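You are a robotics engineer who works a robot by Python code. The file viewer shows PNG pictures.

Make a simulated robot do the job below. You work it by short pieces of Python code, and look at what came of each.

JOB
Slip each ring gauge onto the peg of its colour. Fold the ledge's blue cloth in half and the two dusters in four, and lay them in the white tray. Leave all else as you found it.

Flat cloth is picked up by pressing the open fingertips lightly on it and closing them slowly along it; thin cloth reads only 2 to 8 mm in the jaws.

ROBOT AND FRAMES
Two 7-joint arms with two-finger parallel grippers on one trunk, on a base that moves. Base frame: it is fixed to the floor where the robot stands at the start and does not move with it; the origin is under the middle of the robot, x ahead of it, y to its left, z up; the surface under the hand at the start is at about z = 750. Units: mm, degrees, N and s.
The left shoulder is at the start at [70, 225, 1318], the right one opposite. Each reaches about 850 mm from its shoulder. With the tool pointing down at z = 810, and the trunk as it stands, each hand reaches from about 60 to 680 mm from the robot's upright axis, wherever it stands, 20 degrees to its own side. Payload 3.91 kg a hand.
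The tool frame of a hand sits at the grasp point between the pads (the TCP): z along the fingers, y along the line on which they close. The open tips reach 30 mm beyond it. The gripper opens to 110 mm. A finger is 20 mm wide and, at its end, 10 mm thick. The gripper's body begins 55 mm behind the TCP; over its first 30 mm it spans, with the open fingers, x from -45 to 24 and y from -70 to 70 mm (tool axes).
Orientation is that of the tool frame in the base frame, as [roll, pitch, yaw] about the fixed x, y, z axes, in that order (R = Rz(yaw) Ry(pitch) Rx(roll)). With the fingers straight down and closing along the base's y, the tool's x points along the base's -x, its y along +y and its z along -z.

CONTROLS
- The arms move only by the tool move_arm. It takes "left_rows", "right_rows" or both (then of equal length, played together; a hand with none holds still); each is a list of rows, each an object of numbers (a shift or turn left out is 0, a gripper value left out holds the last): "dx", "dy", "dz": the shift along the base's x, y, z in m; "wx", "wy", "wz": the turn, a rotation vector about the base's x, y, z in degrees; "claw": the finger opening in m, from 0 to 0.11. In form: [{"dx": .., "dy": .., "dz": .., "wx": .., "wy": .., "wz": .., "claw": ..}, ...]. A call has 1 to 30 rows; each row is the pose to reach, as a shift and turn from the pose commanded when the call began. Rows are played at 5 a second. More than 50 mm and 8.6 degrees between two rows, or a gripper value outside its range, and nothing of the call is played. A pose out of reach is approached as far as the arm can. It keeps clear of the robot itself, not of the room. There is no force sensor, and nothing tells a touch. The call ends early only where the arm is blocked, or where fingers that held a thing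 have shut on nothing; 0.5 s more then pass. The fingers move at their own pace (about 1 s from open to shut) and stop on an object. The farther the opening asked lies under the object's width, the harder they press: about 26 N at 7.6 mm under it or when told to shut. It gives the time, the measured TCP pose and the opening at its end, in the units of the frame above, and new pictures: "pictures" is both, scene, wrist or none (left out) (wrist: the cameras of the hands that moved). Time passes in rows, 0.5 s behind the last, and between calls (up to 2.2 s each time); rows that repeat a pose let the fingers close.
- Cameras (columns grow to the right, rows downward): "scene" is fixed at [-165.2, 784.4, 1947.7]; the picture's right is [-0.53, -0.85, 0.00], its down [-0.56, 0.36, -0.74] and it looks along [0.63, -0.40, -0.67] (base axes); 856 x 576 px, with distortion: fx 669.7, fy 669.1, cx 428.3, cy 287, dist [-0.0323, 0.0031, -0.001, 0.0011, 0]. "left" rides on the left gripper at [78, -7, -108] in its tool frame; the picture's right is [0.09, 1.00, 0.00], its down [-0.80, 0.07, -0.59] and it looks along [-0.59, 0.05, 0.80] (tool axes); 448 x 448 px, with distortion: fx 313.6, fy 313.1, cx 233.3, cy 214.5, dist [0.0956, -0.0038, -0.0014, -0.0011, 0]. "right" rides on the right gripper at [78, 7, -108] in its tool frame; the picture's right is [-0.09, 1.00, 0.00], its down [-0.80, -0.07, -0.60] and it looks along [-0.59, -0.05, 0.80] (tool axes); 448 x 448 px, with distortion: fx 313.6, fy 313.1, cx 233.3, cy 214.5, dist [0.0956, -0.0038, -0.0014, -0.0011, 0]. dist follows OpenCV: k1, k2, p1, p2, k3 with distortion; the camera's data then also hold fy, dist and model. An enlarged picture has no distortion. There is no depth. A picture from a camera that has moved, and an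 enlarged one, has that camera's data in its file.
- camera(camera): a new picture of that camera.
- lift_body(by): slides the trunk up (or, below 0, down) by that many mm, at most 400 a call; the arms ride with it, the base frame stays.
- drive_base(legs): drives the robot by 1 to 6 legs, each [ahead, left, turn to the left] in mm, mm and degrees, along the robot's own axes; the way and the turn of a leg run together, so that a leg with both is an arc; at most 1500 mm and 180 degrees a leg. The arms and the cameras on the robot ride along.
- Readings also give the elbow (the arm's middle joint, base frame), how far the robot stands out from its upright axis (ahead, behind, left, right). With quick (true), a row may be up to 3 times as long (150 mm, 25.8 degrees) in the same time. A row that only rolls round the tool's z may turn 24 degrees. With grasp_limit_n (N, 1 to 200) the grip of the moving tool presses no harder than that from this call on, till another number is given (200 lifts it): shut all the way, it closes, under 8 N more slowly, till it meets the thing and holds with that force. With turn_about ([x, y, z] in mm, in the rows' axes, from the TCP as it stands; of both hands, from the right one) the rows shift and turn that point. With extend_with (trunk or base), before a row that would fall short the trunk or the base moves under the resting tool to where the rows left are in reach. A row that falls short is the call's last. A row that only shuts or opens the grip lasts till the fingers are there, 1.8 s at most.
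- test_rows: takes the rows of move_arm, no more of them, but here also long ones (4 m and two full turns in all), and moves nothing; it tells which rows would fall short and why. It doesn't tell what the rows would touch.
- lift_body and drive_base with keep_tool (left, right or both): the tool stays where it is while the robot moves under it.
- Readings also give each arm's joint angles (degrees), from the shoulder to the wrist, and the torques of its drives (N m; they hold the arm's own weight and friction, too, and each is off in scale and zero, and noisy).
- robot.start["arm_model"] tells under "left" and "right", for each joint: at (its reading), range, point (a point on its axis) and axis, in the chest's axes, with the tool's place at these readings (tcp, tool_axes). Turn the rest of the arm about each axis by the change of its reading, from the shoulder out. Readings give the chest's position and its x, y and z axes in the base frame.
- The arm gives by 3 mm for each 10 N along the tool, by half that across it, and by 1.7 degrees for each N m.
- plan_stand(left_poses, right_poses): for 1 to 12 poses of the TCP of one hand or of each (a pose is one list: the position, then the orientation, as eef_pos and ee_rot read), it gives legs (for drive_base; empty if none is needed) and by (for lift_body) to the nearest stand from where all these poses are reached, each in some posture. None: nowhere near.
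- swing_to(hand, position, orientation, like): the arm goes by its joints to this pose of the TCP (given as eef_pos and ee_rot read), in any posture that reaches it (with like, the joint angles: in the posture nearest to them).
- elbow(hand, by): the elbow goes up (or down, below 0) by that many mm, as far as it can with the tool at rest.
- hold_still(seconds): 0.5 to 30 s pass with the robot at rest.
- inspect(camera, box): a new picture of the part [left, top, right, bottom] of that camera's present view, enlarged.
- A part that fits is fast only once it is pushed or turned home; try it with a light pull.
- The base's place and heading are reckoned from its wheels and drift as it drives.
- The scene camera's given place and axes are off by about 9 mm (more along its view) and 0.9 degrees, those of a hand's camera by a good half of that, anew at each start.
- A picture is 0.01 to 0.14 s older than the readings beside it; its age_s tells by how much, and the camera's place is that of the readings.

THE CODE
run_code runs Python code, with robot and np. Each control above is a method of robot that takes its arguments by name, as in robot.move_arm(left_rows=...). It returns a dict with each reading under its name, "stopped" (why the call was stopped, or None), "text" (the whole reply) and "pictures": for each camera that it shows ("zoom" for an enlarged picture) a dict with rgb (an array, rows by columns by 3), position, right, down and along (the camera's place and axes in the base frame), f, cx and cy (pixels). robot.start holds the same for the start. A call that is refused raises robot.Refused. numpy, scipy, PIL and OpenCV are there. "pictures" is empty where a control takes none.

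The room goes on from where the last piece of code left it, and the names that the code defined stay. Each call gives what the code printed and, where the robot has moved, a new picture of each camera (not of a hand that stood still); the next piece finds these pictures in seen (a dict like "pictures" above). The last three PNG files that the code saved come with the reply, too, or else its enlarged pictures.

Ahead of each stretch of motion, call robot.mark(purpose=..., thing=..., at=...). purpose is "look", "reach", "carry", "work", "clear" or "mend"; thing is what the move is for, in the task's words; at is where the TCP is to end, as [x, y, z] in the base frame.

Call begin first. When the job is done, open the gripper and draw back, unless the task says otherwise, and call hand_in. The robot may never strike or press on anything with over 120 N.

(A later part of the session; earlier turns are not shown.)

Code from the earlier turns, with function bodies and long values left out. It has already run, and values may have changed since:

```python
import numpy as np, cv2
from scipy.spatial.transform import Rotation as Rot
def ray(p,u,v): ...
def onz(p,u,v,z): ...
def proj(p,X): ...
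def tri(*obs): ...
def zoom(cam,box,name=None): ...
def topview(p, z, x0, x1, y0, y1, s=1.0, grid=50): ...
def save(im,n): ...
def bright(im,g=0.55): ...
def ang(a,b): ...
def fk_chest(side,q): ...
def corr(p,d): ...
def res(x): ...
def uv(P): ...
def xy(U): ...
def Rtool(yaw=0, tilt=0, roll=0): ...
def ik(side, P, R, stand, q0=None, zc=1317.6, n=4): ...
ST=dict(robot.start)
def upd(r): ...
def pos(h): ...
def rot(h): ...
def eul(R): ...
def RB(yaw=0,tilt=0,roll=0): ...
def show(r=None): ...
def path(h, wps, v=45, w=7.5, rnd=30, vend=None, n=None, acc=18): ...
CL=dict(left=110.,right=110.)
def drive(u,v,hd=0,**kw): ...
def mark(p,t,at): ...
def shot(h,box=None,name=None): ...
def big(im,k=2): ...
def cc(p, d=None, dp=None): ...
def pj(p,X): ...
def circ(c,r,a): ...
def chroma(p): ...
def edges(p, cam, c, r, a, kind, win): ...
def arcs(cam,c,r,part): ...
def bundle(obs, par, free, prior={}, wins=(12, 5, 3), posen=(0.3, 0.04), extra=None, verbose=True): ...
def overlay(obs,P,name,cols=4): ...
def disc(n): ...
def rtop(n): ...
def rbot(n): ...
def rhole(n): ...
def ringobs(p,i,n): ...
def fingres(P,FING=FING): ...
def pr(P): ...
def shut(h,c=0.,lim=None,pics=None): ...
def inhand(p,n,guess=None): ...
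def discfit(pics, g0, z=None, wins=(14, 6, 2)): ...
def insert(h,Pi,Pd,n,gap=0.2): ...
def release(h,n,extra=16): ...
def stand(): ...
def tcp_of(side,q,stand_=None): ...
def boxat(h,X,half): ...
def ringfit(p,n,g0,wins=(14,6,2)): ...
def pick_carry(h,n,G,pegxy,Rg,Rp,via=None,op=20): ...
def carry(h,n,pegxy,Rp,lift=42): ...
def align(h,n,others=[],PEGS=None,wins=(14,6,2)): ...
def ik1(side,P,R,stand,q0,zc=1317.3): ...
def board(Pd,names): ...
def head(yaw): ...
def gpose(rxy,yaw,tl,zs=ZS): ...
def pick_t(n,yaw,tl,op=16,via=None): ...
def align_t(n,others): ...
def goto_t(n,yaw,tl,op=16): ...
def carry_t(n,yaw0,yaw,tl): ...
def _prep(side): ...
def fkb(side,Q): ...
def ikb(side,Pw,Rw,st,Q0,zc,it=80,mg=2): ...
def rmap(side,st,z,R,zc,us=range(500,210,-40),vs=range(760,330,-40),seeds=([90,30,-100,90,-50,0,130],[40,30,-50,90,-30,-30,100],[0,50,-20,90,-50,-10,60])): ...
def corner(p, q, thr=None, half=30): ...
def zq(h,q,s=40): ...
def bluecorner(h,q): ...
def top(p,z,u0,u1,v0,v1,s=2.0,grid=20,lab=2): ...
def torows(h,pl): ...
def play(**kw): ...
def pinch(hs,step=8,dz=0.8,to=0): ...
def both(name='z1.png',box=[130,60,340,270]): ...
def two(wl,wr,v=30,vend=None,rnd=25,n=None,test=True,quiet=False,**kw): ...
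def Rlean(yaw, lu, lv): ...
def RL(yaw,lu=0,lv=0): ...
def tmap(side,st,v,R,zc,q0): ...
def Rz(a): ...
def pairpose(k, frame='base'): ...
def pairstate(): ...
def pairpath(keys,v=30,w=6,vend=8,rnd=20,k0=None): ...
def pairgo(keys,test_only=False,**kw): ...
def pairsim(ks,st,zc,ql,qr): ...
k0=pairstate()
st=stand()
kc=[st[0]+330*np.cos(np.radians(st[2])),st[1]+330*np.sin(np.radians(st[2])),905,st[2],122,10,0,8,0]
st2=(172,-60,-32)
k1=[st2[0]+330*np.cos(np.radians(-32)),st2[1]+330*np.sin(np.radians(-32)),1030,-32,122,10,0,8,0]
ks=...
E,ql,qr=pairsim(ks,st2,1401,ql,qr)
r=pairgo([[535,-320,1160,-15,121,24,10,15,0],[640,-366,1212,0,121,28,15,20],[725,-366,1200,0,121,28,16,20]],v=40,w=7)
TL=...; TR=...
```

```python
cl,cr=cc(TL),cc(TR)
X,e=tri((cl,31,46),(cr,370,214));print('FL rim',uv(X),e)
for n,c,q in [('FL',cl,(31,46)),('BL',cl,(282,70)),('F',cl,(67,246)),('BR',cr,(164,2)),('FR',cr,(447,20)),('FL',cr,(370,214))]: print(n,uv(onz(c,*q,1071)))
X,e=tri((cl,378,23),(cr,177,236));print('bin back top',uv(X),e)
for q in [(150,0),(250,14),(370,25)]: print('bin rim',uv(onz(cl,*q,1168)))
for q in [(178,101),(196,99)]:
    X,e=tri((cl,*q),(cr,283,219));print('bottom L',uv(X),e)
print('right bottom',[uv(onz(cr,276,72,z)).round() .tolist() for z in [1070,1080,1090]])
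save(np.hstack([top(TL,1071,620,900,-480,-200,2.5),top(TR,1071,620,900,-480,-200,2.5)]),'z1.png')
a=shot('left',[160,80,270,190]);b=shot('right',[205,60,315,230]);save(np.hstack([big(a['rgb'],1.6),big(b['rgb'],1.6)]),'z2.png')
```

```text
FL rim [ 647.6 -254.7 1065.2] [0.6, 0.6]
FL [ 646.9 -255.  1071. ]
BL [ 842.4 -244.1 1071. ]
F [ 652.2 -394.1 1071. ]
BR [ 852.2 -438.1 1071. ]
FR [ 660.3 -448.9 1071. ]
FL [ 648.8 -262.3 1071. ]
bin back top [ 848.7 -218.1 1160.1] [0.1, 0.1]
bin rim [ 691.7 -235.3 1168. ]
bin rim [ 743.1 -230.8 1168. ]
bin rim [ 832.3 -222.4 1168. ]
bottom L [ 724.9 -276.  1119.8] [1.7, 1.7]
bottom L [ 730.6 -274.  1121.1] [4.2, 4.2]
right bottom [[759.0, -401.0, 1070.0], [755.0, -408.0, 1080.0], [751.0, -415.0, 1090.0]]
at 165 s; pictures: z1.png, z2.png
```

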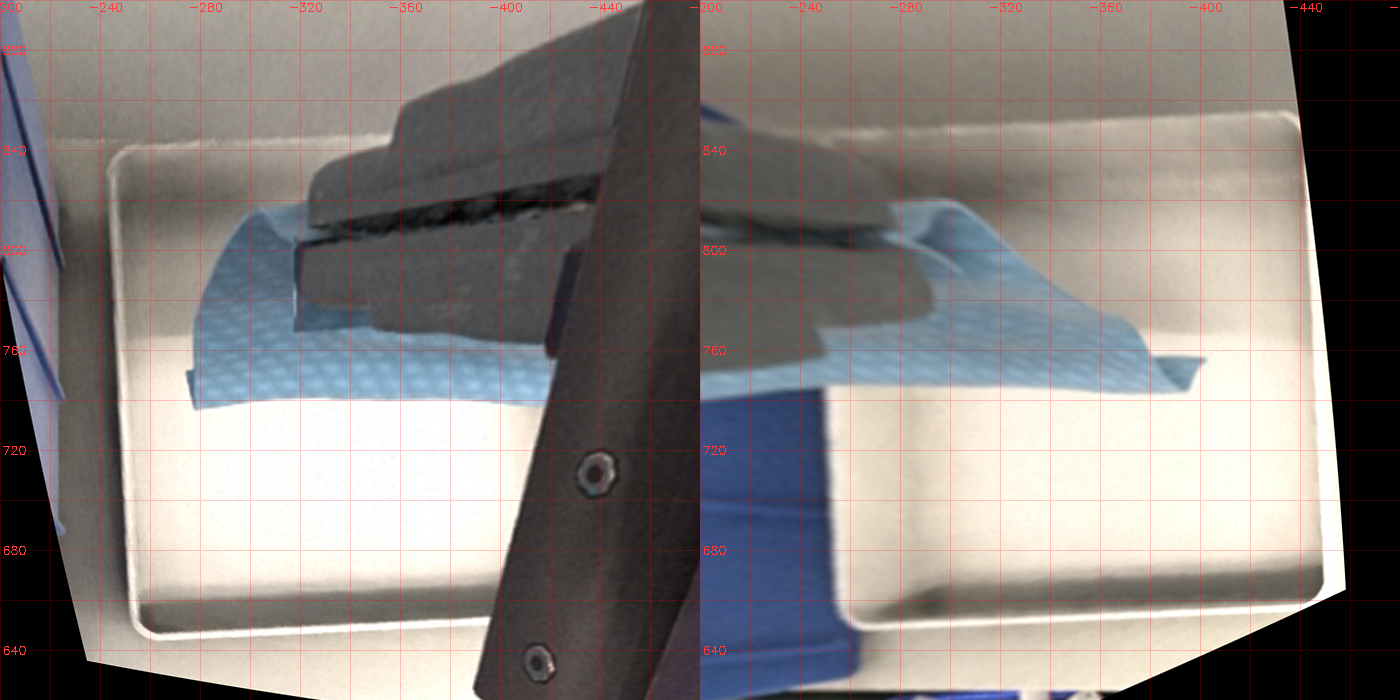

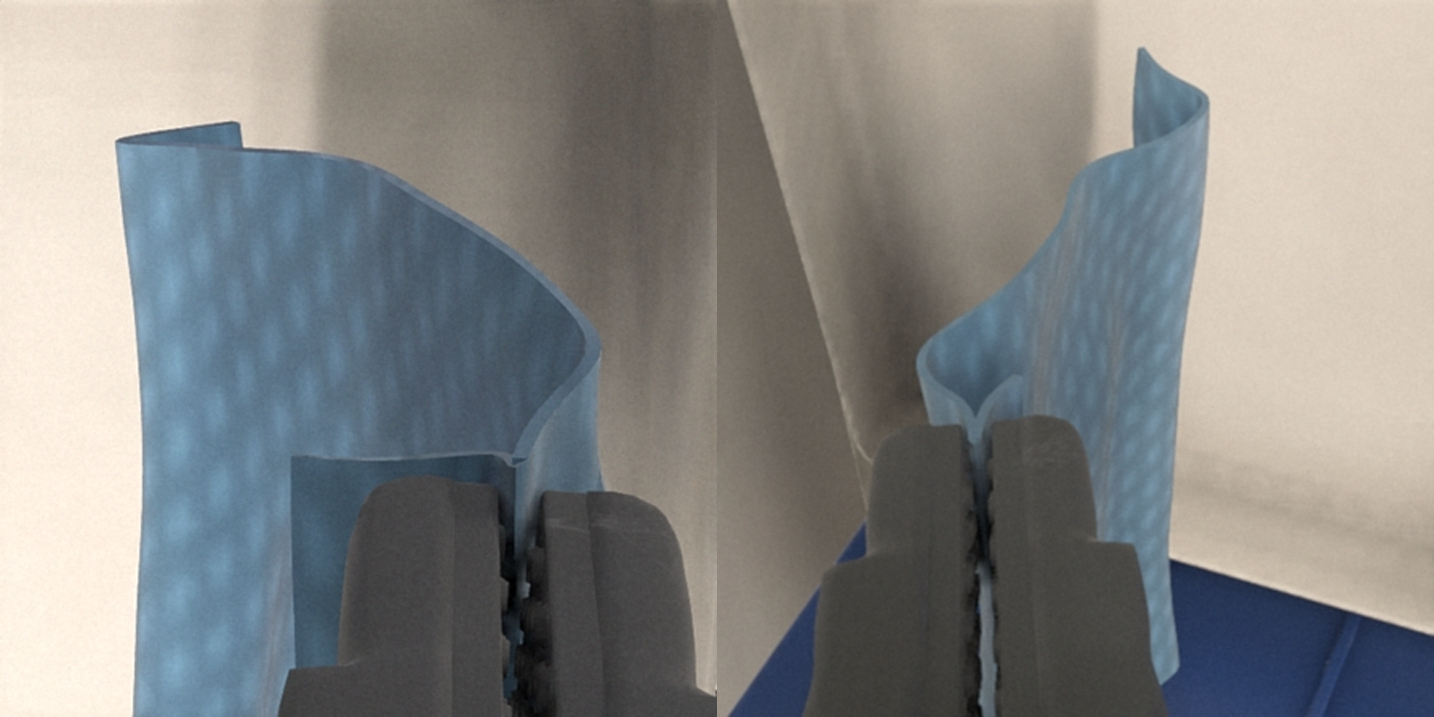

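```python
A1=(a,b)
mark('work','blue cloth',xy([700,-362,1075]))
r=pairgo([[728,-360,1170,3,121,22,9,11,0]],v=20,w=5)
if r:
    TL2=shot('left');TR2=shot('right')
    a=shot('left',[140,50,300,210]);b=shot('right',[185,50,345,230]);save(np.hstack([big(a['rgb'],1.6),big(b['rgb'],1.6)]),'z2.png');A2=(a,b)
    save(np.hstack([top(TL2,1050,620,900,-480,-200,2.5),top(TR2,1050,620,900,-480,-200,2.5)]),'z1.png')
```

```text
4 rows: every row is in reach
left uvz [ 713.9 -304.  1197.6] rpy [157.8  -8.5  86.7] w 2.0 q [ 120.   -7. -135.   68.  -72.   26.  105.] el [ 543.  -78. 1534.]
right uvz [ 722.1 -426.3 1198.1] rpy [-157.6   10.3  -92.6] w 2.0 q [ 110.   10. -125.   60.  -43.   35.   27.] el [ 324. -453. 1491.]
t 166.4 base uv [168.4 -43.4] -32.9 chest z 1399.5 stopped None
pair [ 728.7 -359.3 1170.5    3.8  121.6   22.1    8.9   10.8   -0.7]
at 167 s; pictures: scene, right, left, z2.png, z1.png
```

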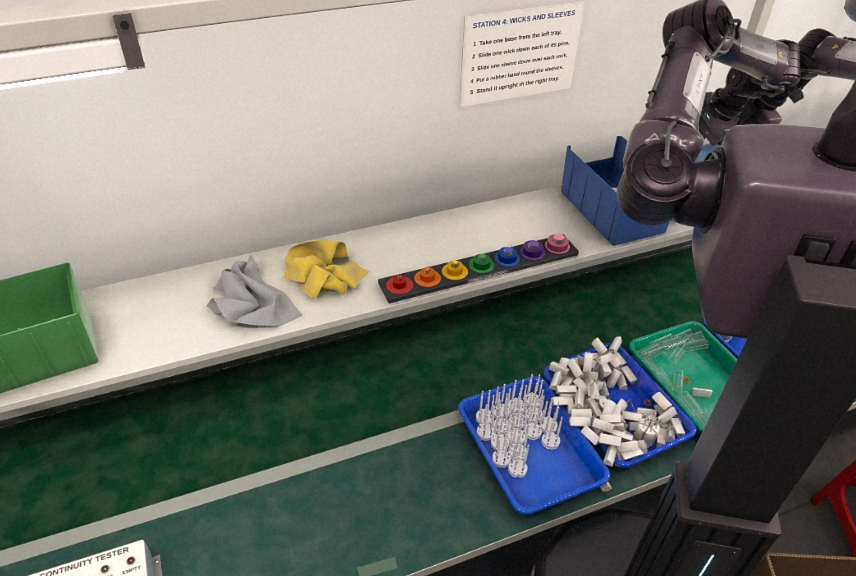

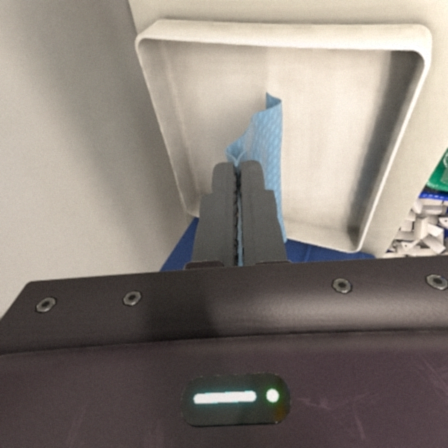

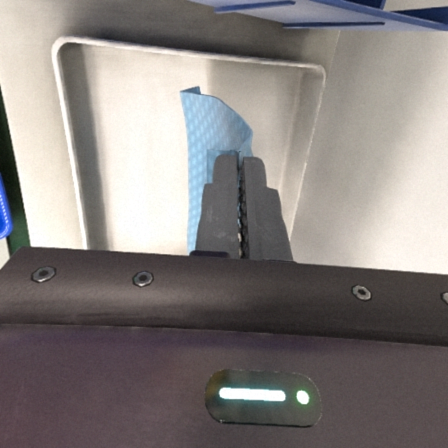

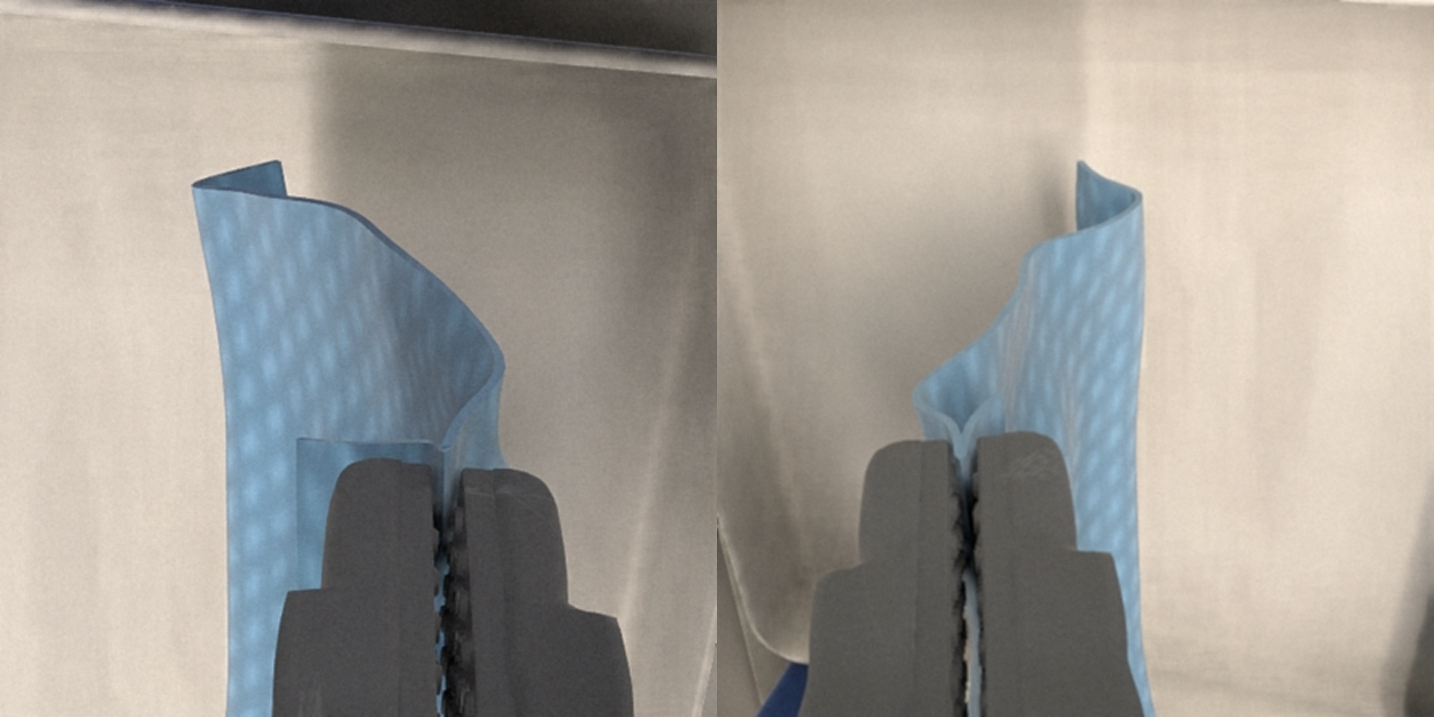

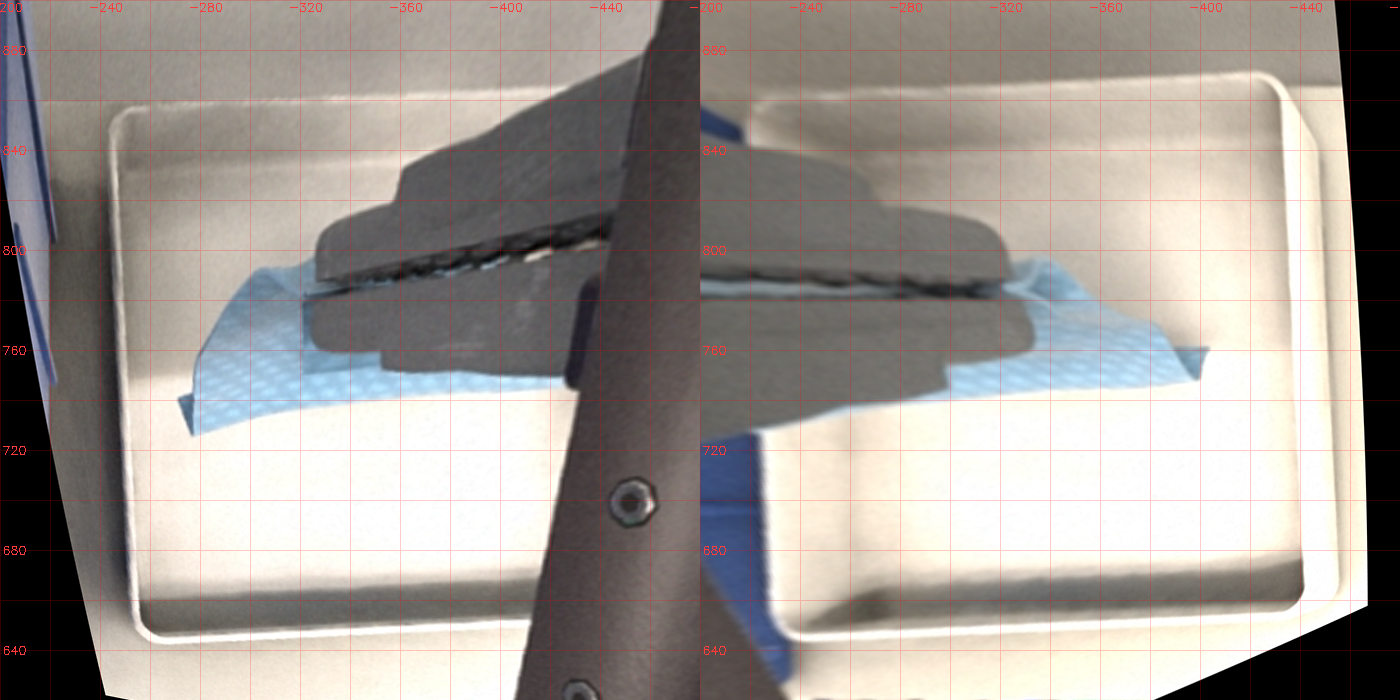

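```python
r=pairgo([[727,-360,1141,3.5,121,22,9,11,-4],[700,-358,1119,3.5,121,22,9,11,-4],[676,-356,1097,3.5,121,20,9,11,-3]],v=13,vend=6,rnd=10)
def trayview(z=1039,name='z1.png'):
    a=shot('left',[40,0,400,280]);b=shot('right',[100,0,448,280])
    save(np.hstack([top(a,z,630,860,-470,-230,3),top(b,z,630,860,-470,-230,3)]),name);return a,b
if r: TV=trayview()
```

```text
8 rows: every row is in reach
left uvz [ 661.9 -301.  1122.8] rpy [159.7  -8.2  86.5] w 2.0 q [ 113.   -6. -131.   76.  -70.   18.  115.] el [ 556.  -84. 1502.]
right uvz [ 668.5 -423.5 1125.2] rpy [-159.6   10.2  -92.7] w 2.0 q [ 107.   18. -126.   74.  -39.   25.   29.] el [ 299. -487. 1472.]
t 168.9 base uv [168.4 -43.4] -32.9 chest z 1399.1 stopped None
pair [ 675.1 -356.6 1096.2    3.1  121.5   20.     8.8   11.    -2.6]
at 169 s; pictures: scene, right, left, z1.png
```

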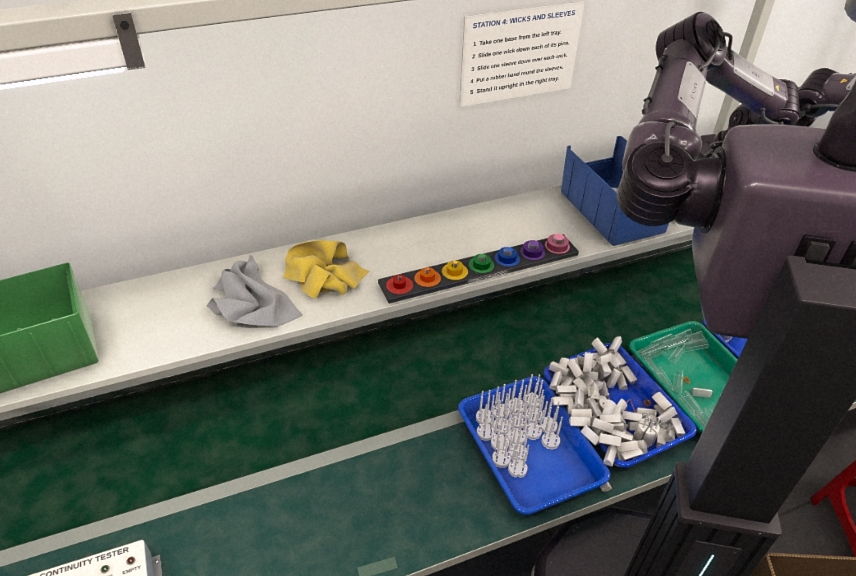

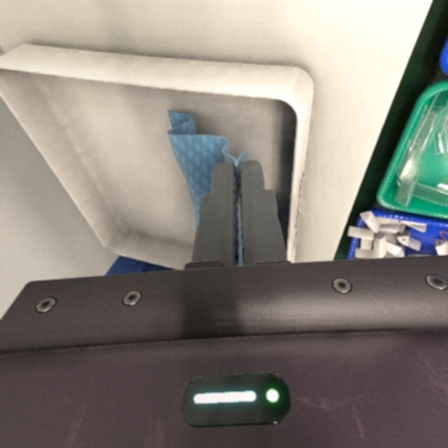

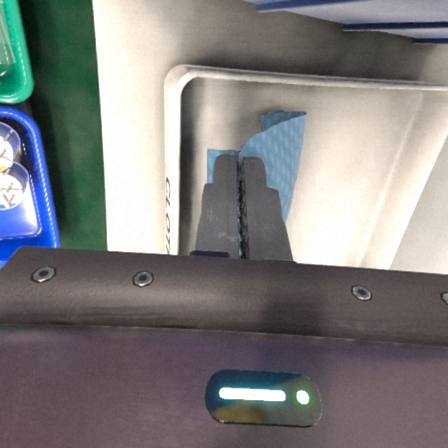

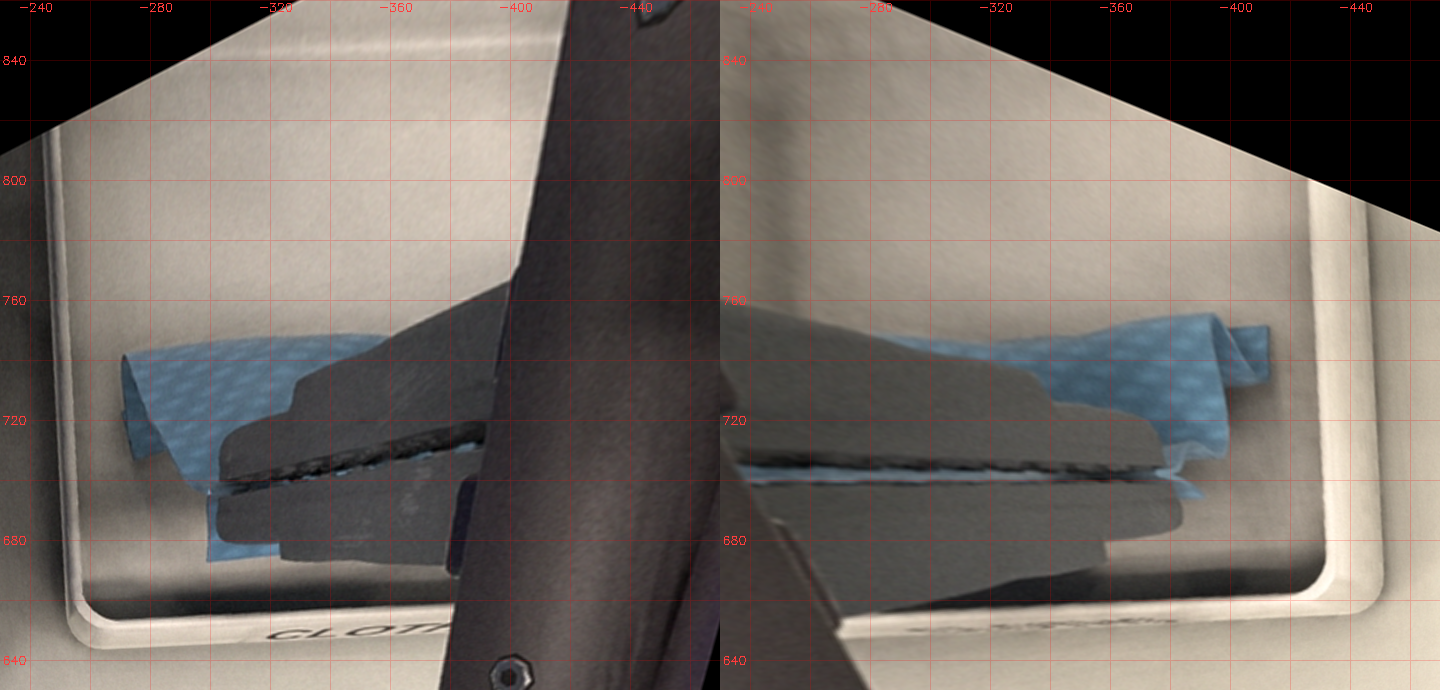

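```python
a=shot('left',[200,70,330,200]);b=shot('right',[145,80,275,210]);save(np.hstack([big(a['rgb'],1.6),big(b['rgb'],1.6)]),'z2.png')
```

```text
at 169 s; pictures: z2.png
```

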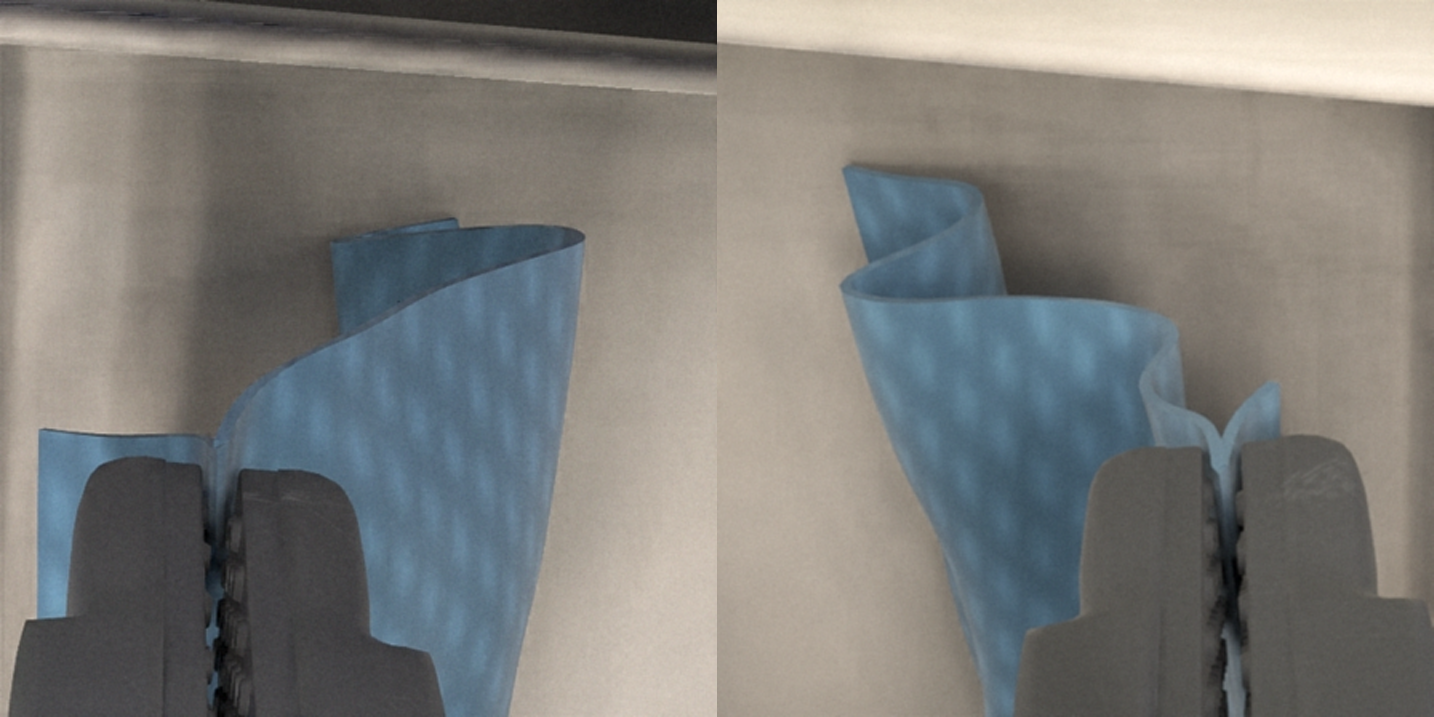

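```python
mark('mend','blue cloth',xy([660,-358,1125]))
r=pairgo([[720,-360,1160,3.5,122,24,9,11,-4],[800,-360,1178,3.5,122,30,9,11,-4]],v=22,vend=8,rnd=20)
if r:
    a=shot('left',[140,50,300,210]);b=shot('right',[185,50,345,230]);save(np.hstack([big(a['rgb'],1.6),big(b['rgb'],1.6)]),'z2.png')
    r=pairgo([[797,-360,1154,3.5,122,30,9,11,-4],[760,-360,1146,3.5,122,29,9,11,-4],[718,-360,1127,3.5,122,26,9,11,-4]],v=13,vend=6,rnd=10)
    a=shot('left',[180,50,340,210]);b=shot('right',[130,50,290,210]);save(np.hstack([big(a['rgb'],1.6),big(b['rgb'],1.6)]),'z3.png')
    TV=trayview()
```

```text
9 rows: every row is in reach
left uvz [ 782.9 -304.1 1201.7] rpy [149.9  -7.6  88.1] w 2.0 q [ 115.   -8. -139.   57.  -73.   20.   98.] el [ 550.  -87. 1510.]
right uvz [ 793.8 -427.  1206.1] rpy [-149.7    9.7  -90.5] w 2.0 q [  97.   -4. -108.   25.  -56.   32.    3.] el [ 376. -396. 1431.]
t 172.0 base uv [168.4 -43.4] -32.8 chest z 1399.9 stopped None
pair [ 802.7 -359.4 1178.3    5.   122.1   30.     8.    10.5   -4.6]
9 rows: every row is in reach
left uvz [ 700.6 -305.1 1152.1] rpy [153.4  -8.3  87.9] w 2.0 q [ 113.   -7. -131.   70.  -75.   15.  110.] el [ 554.  -86. 1503.]
right uvz [ 704.8 -427.7 1154.7] rpy [-153.4    9.8  -91.6] w 2.0 q [ 93.  20. -97.  64. -58.  12.   9.] el [ 301. -497. 1411.]
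t 175.3 base uv [168.4 -43.4] -32.9 chest z 1399.9 stopped None
pair [ 715.4 -360.4 1126.9    1.9  121.8   26.    10.    11.6   -2.7]
at 175 s; pictures: scene, right, left, z2.png, z3.png, z1.png
```

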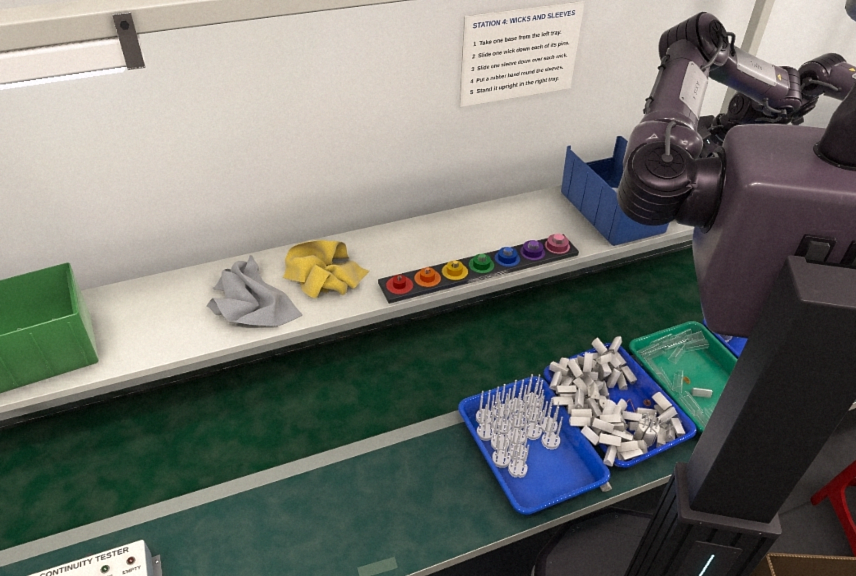

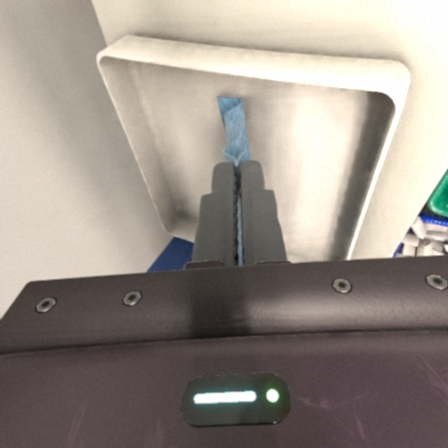

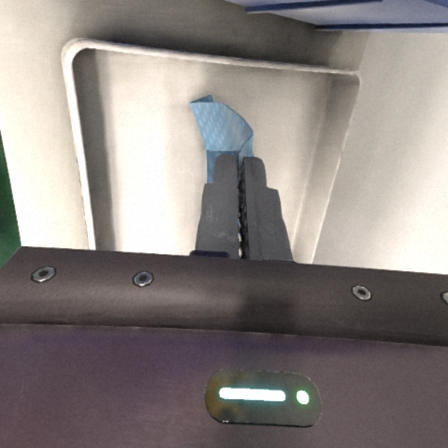

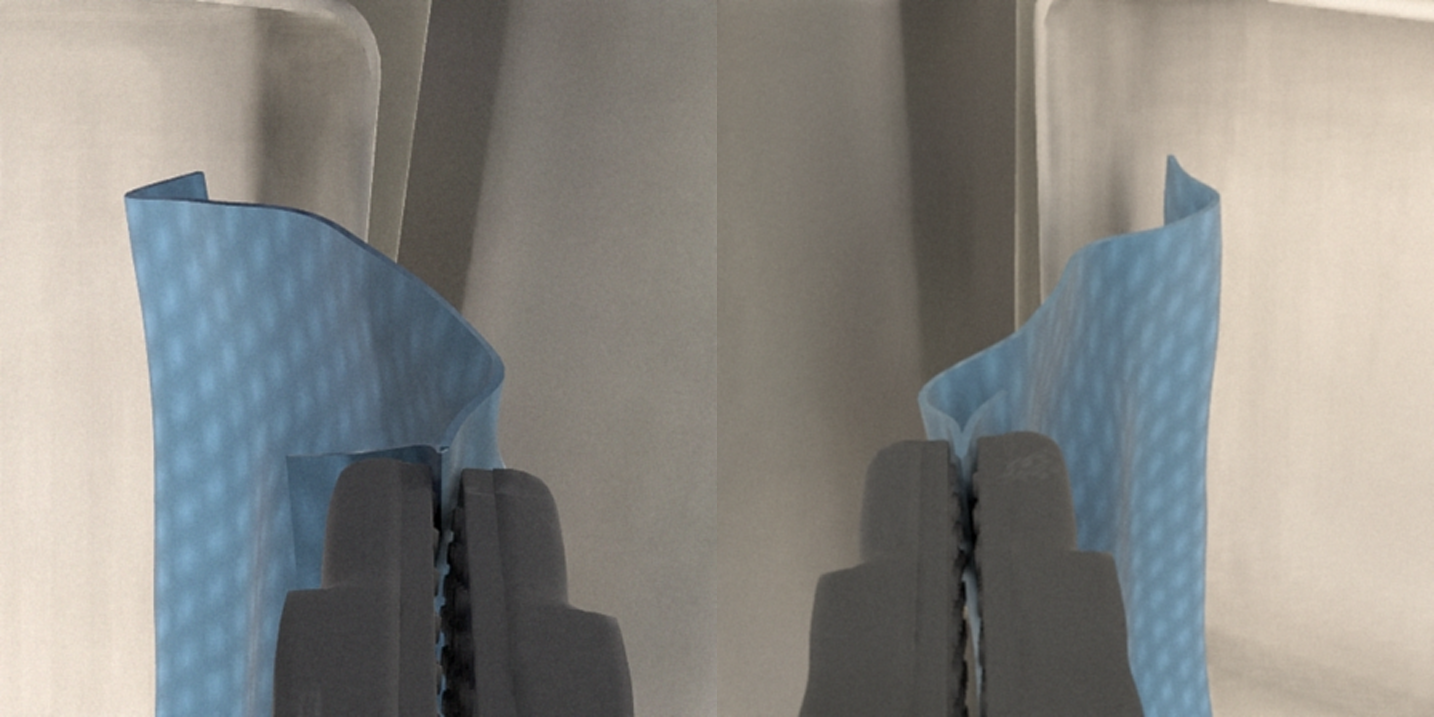

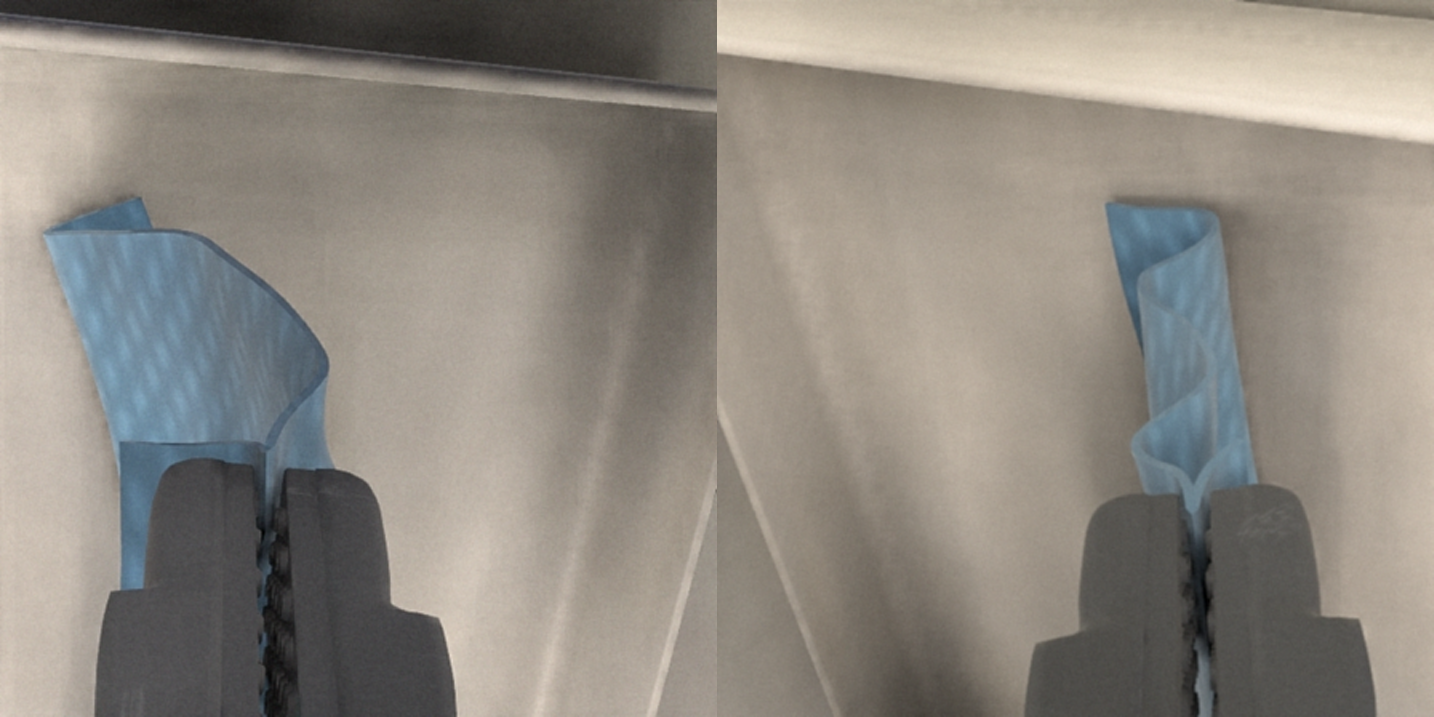

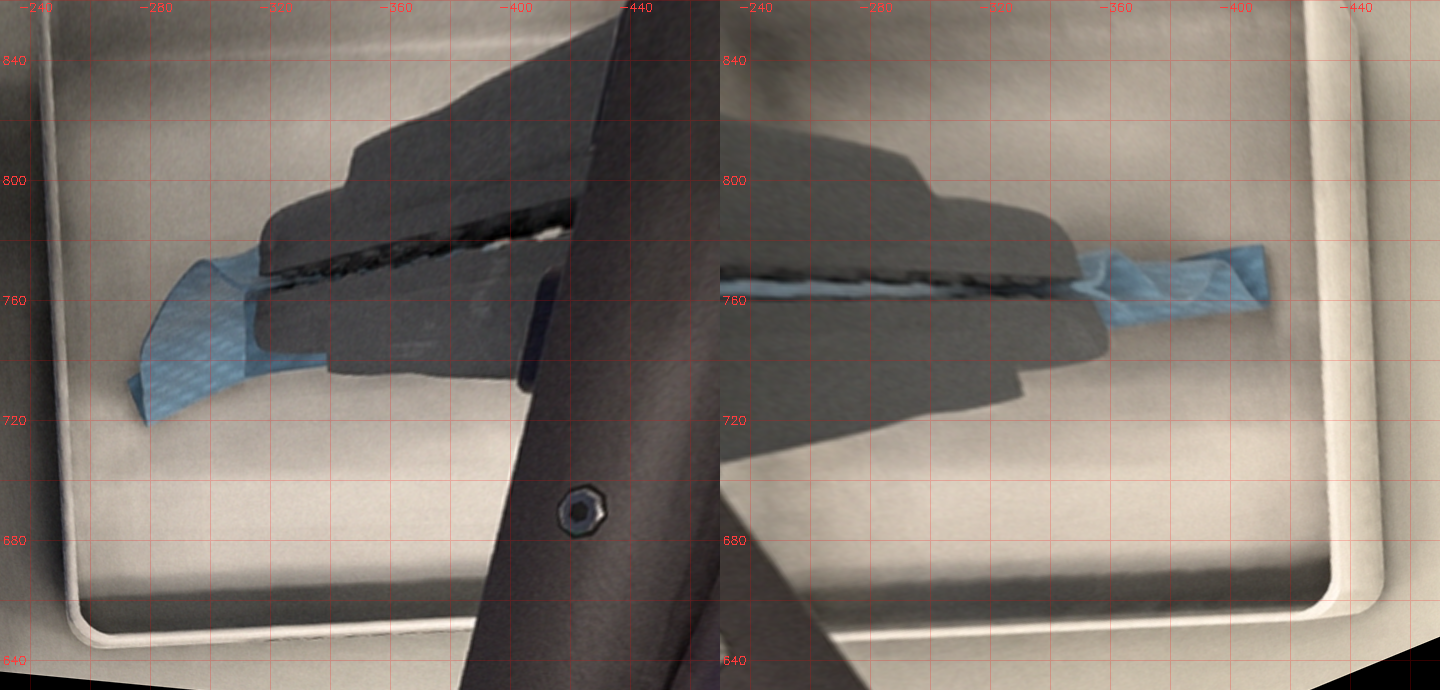

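```python
mark('work','blue cloth',xy([770,-360,1075]))
r=pairgo([[725,-368,1110,3.5,122,26,9,11,-6],[765,-377,1096,3.5,122,30,9,11,-5],[815,-377,1090,3.5,122,34,9,11,-4]],v=13,vend=6,rnd=10)
if r:
    a=shot('left',[60,30,290,260]);b=shot('right',[190,30,420,260]);save(np.hstack([big(a['rgb'],1.6),big(b['rgb'],1.6)]),'z3.png')
    TV=trayview()
```

```text
10 rows: every row is in reach
left uvz [ 794.4 -322.1 1113. ] rpy [145.8  -7.4  88.8] w 2.0 q [  99.  -13. -138.   42.  -72.    9.   97.] el [ 548. -114. 1429.]
right uvz [ 802.  -444.1 1117.5] rpy [-145.7    9.1  -90.1] w 2.0 q [  94.   -1. -135.   35.  -19.   36.   32.] el [ 368. -415. 1405.]
t 179.5 base uv [168.4 -43.4] -32.9 chest z 1399.6 stopped None
pair [ 814.3 -376.9 1090.7    3.5  121.2   33.8    9.    11.    -4.6]
at 180 s; pictures: scene, right, left, z3.png, z1.png
```

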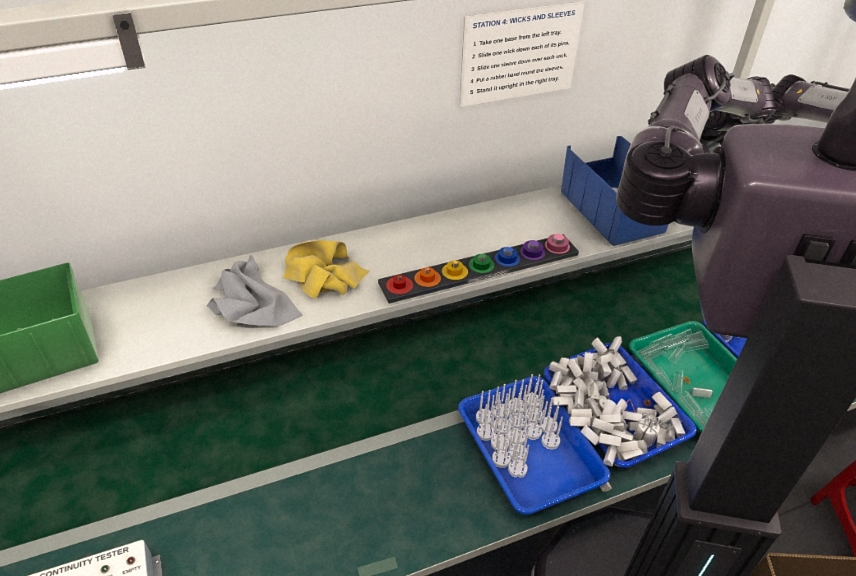

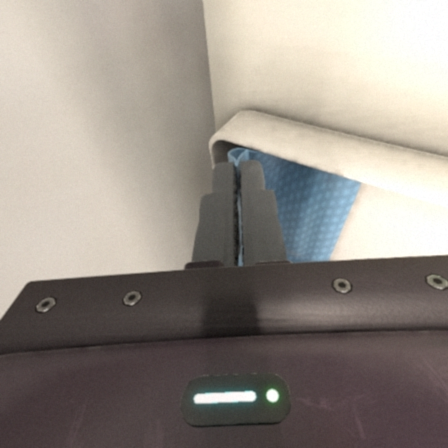

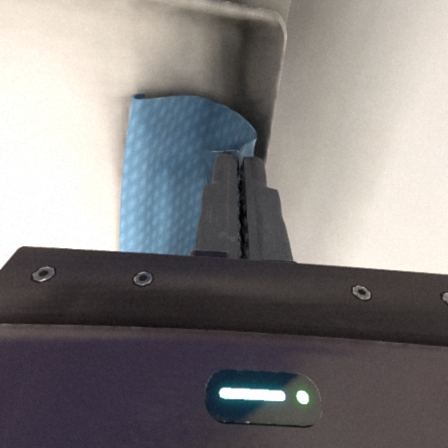

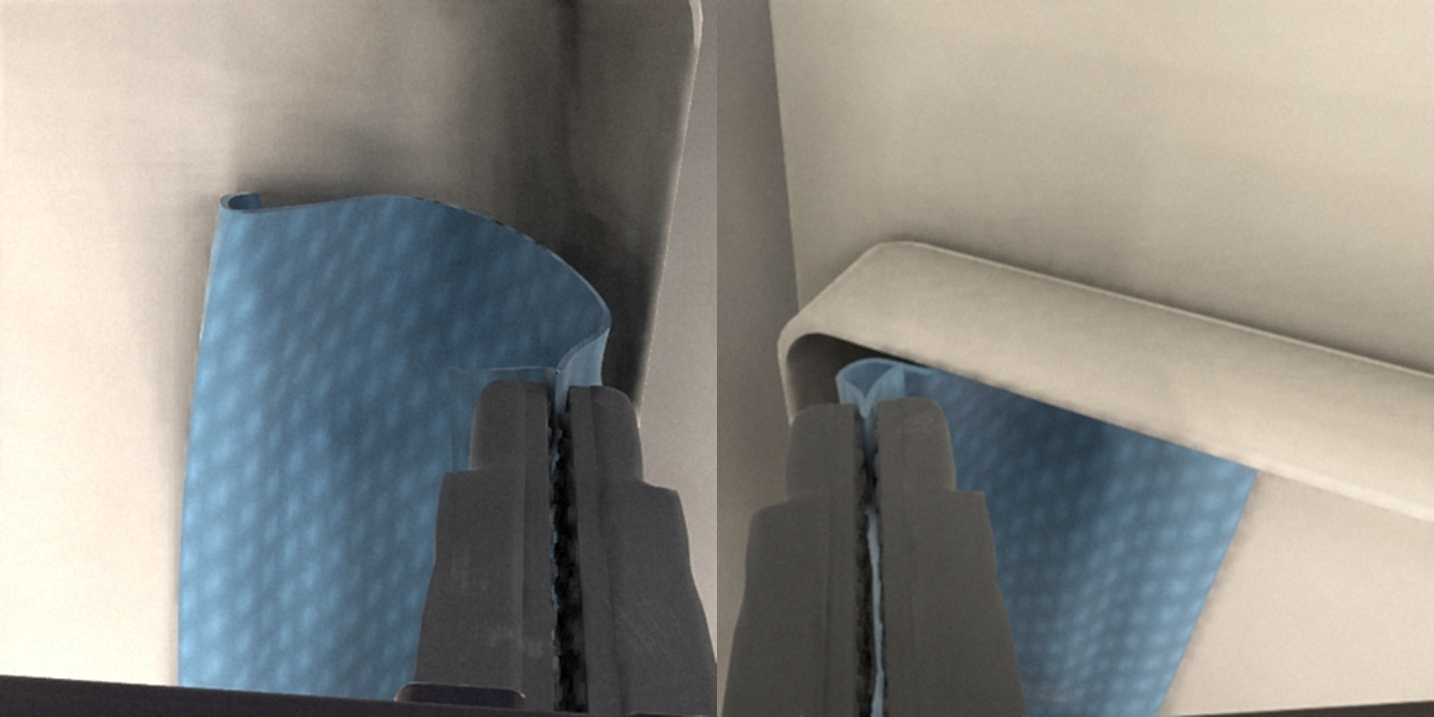

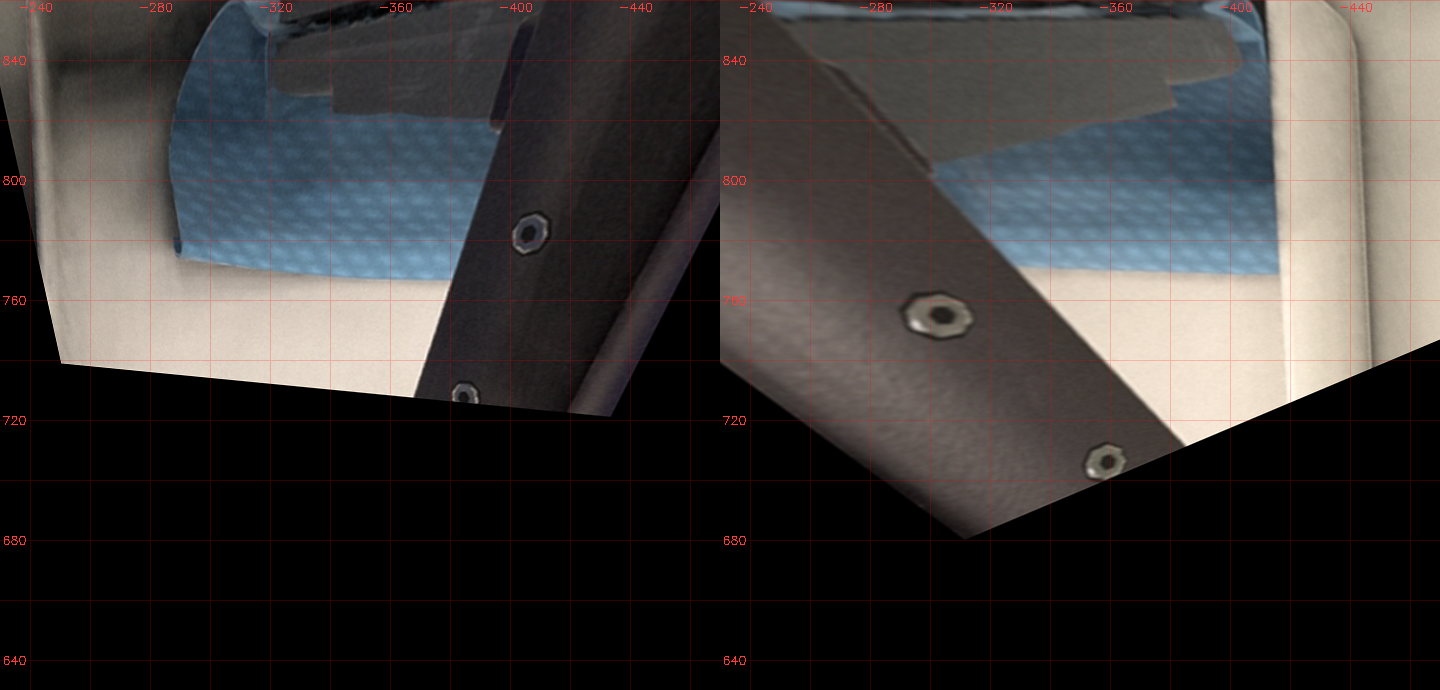

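```python
show();print(pairstate())
r=pairgo([[817,-368,1072,3.5,122,33,9,11,-3],[806,-359,1058,3.5,122,31,9,11,-1],[795,-358,1051,3.5,122,28,9,11,0]],v=9,vend=5,rnd=8)
if r:
    a=shot('left',[90,50,310,270]);b=shot('right',[160,50,380,270]);save(np.hstack([big(a['rgb'],1.6),big(b['rgb'],1.6)]),'z3.png')
    TV=trayview(1042)
```

```text
left uvz [ 794.4 -322.1 1113. ] rpy [145.8  -7.4  88.8] w 2.0 q [  99.  -13. -138.   42.  -72.    9.   97.] el [ 548. -114. 1429.]
right uvz [ 802.  -444.1 1117.5] rpy [-145.7    9.1  -90.1] w 2.0 q [  94.   -1. -135.   35.  -19.   36.   32.] el [ 368. -415. 1405.]
t 179.5 base uv [168.4 -43.4] -32.9 chest z 1399.6 stopped None
[ 814.3 -376.9 1090.7    3.5  121.2   33.8    9.    11.    -4.6]
7 rows: every row is in reach
left uvz [ 777.6 -302.1 1077.3] rpy [152.   -8.   87.8] w 2.0 q [  96.   -7. -132.   48.  -72.    6.   96.] el [ 570.  -94. 1421.]
right uvz [ 786.1 -424.9 1076.9] rpy [-151.1    9.6  -91. ] w 2.0 q [  90.   -4. -132.   32.  -27.   36.   26.] el [ 374. -403. 1385.]
t 181.3 base uv [168.4 -43.4] -32.9 chest z 1400.0 stopped None
pair [ 795.4 -357.4 1051.     4.1  122.1   28.2    8.7   10.7    0.1]
at 181 s; pictures: scene, right, left, z3.png, z1.png
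```

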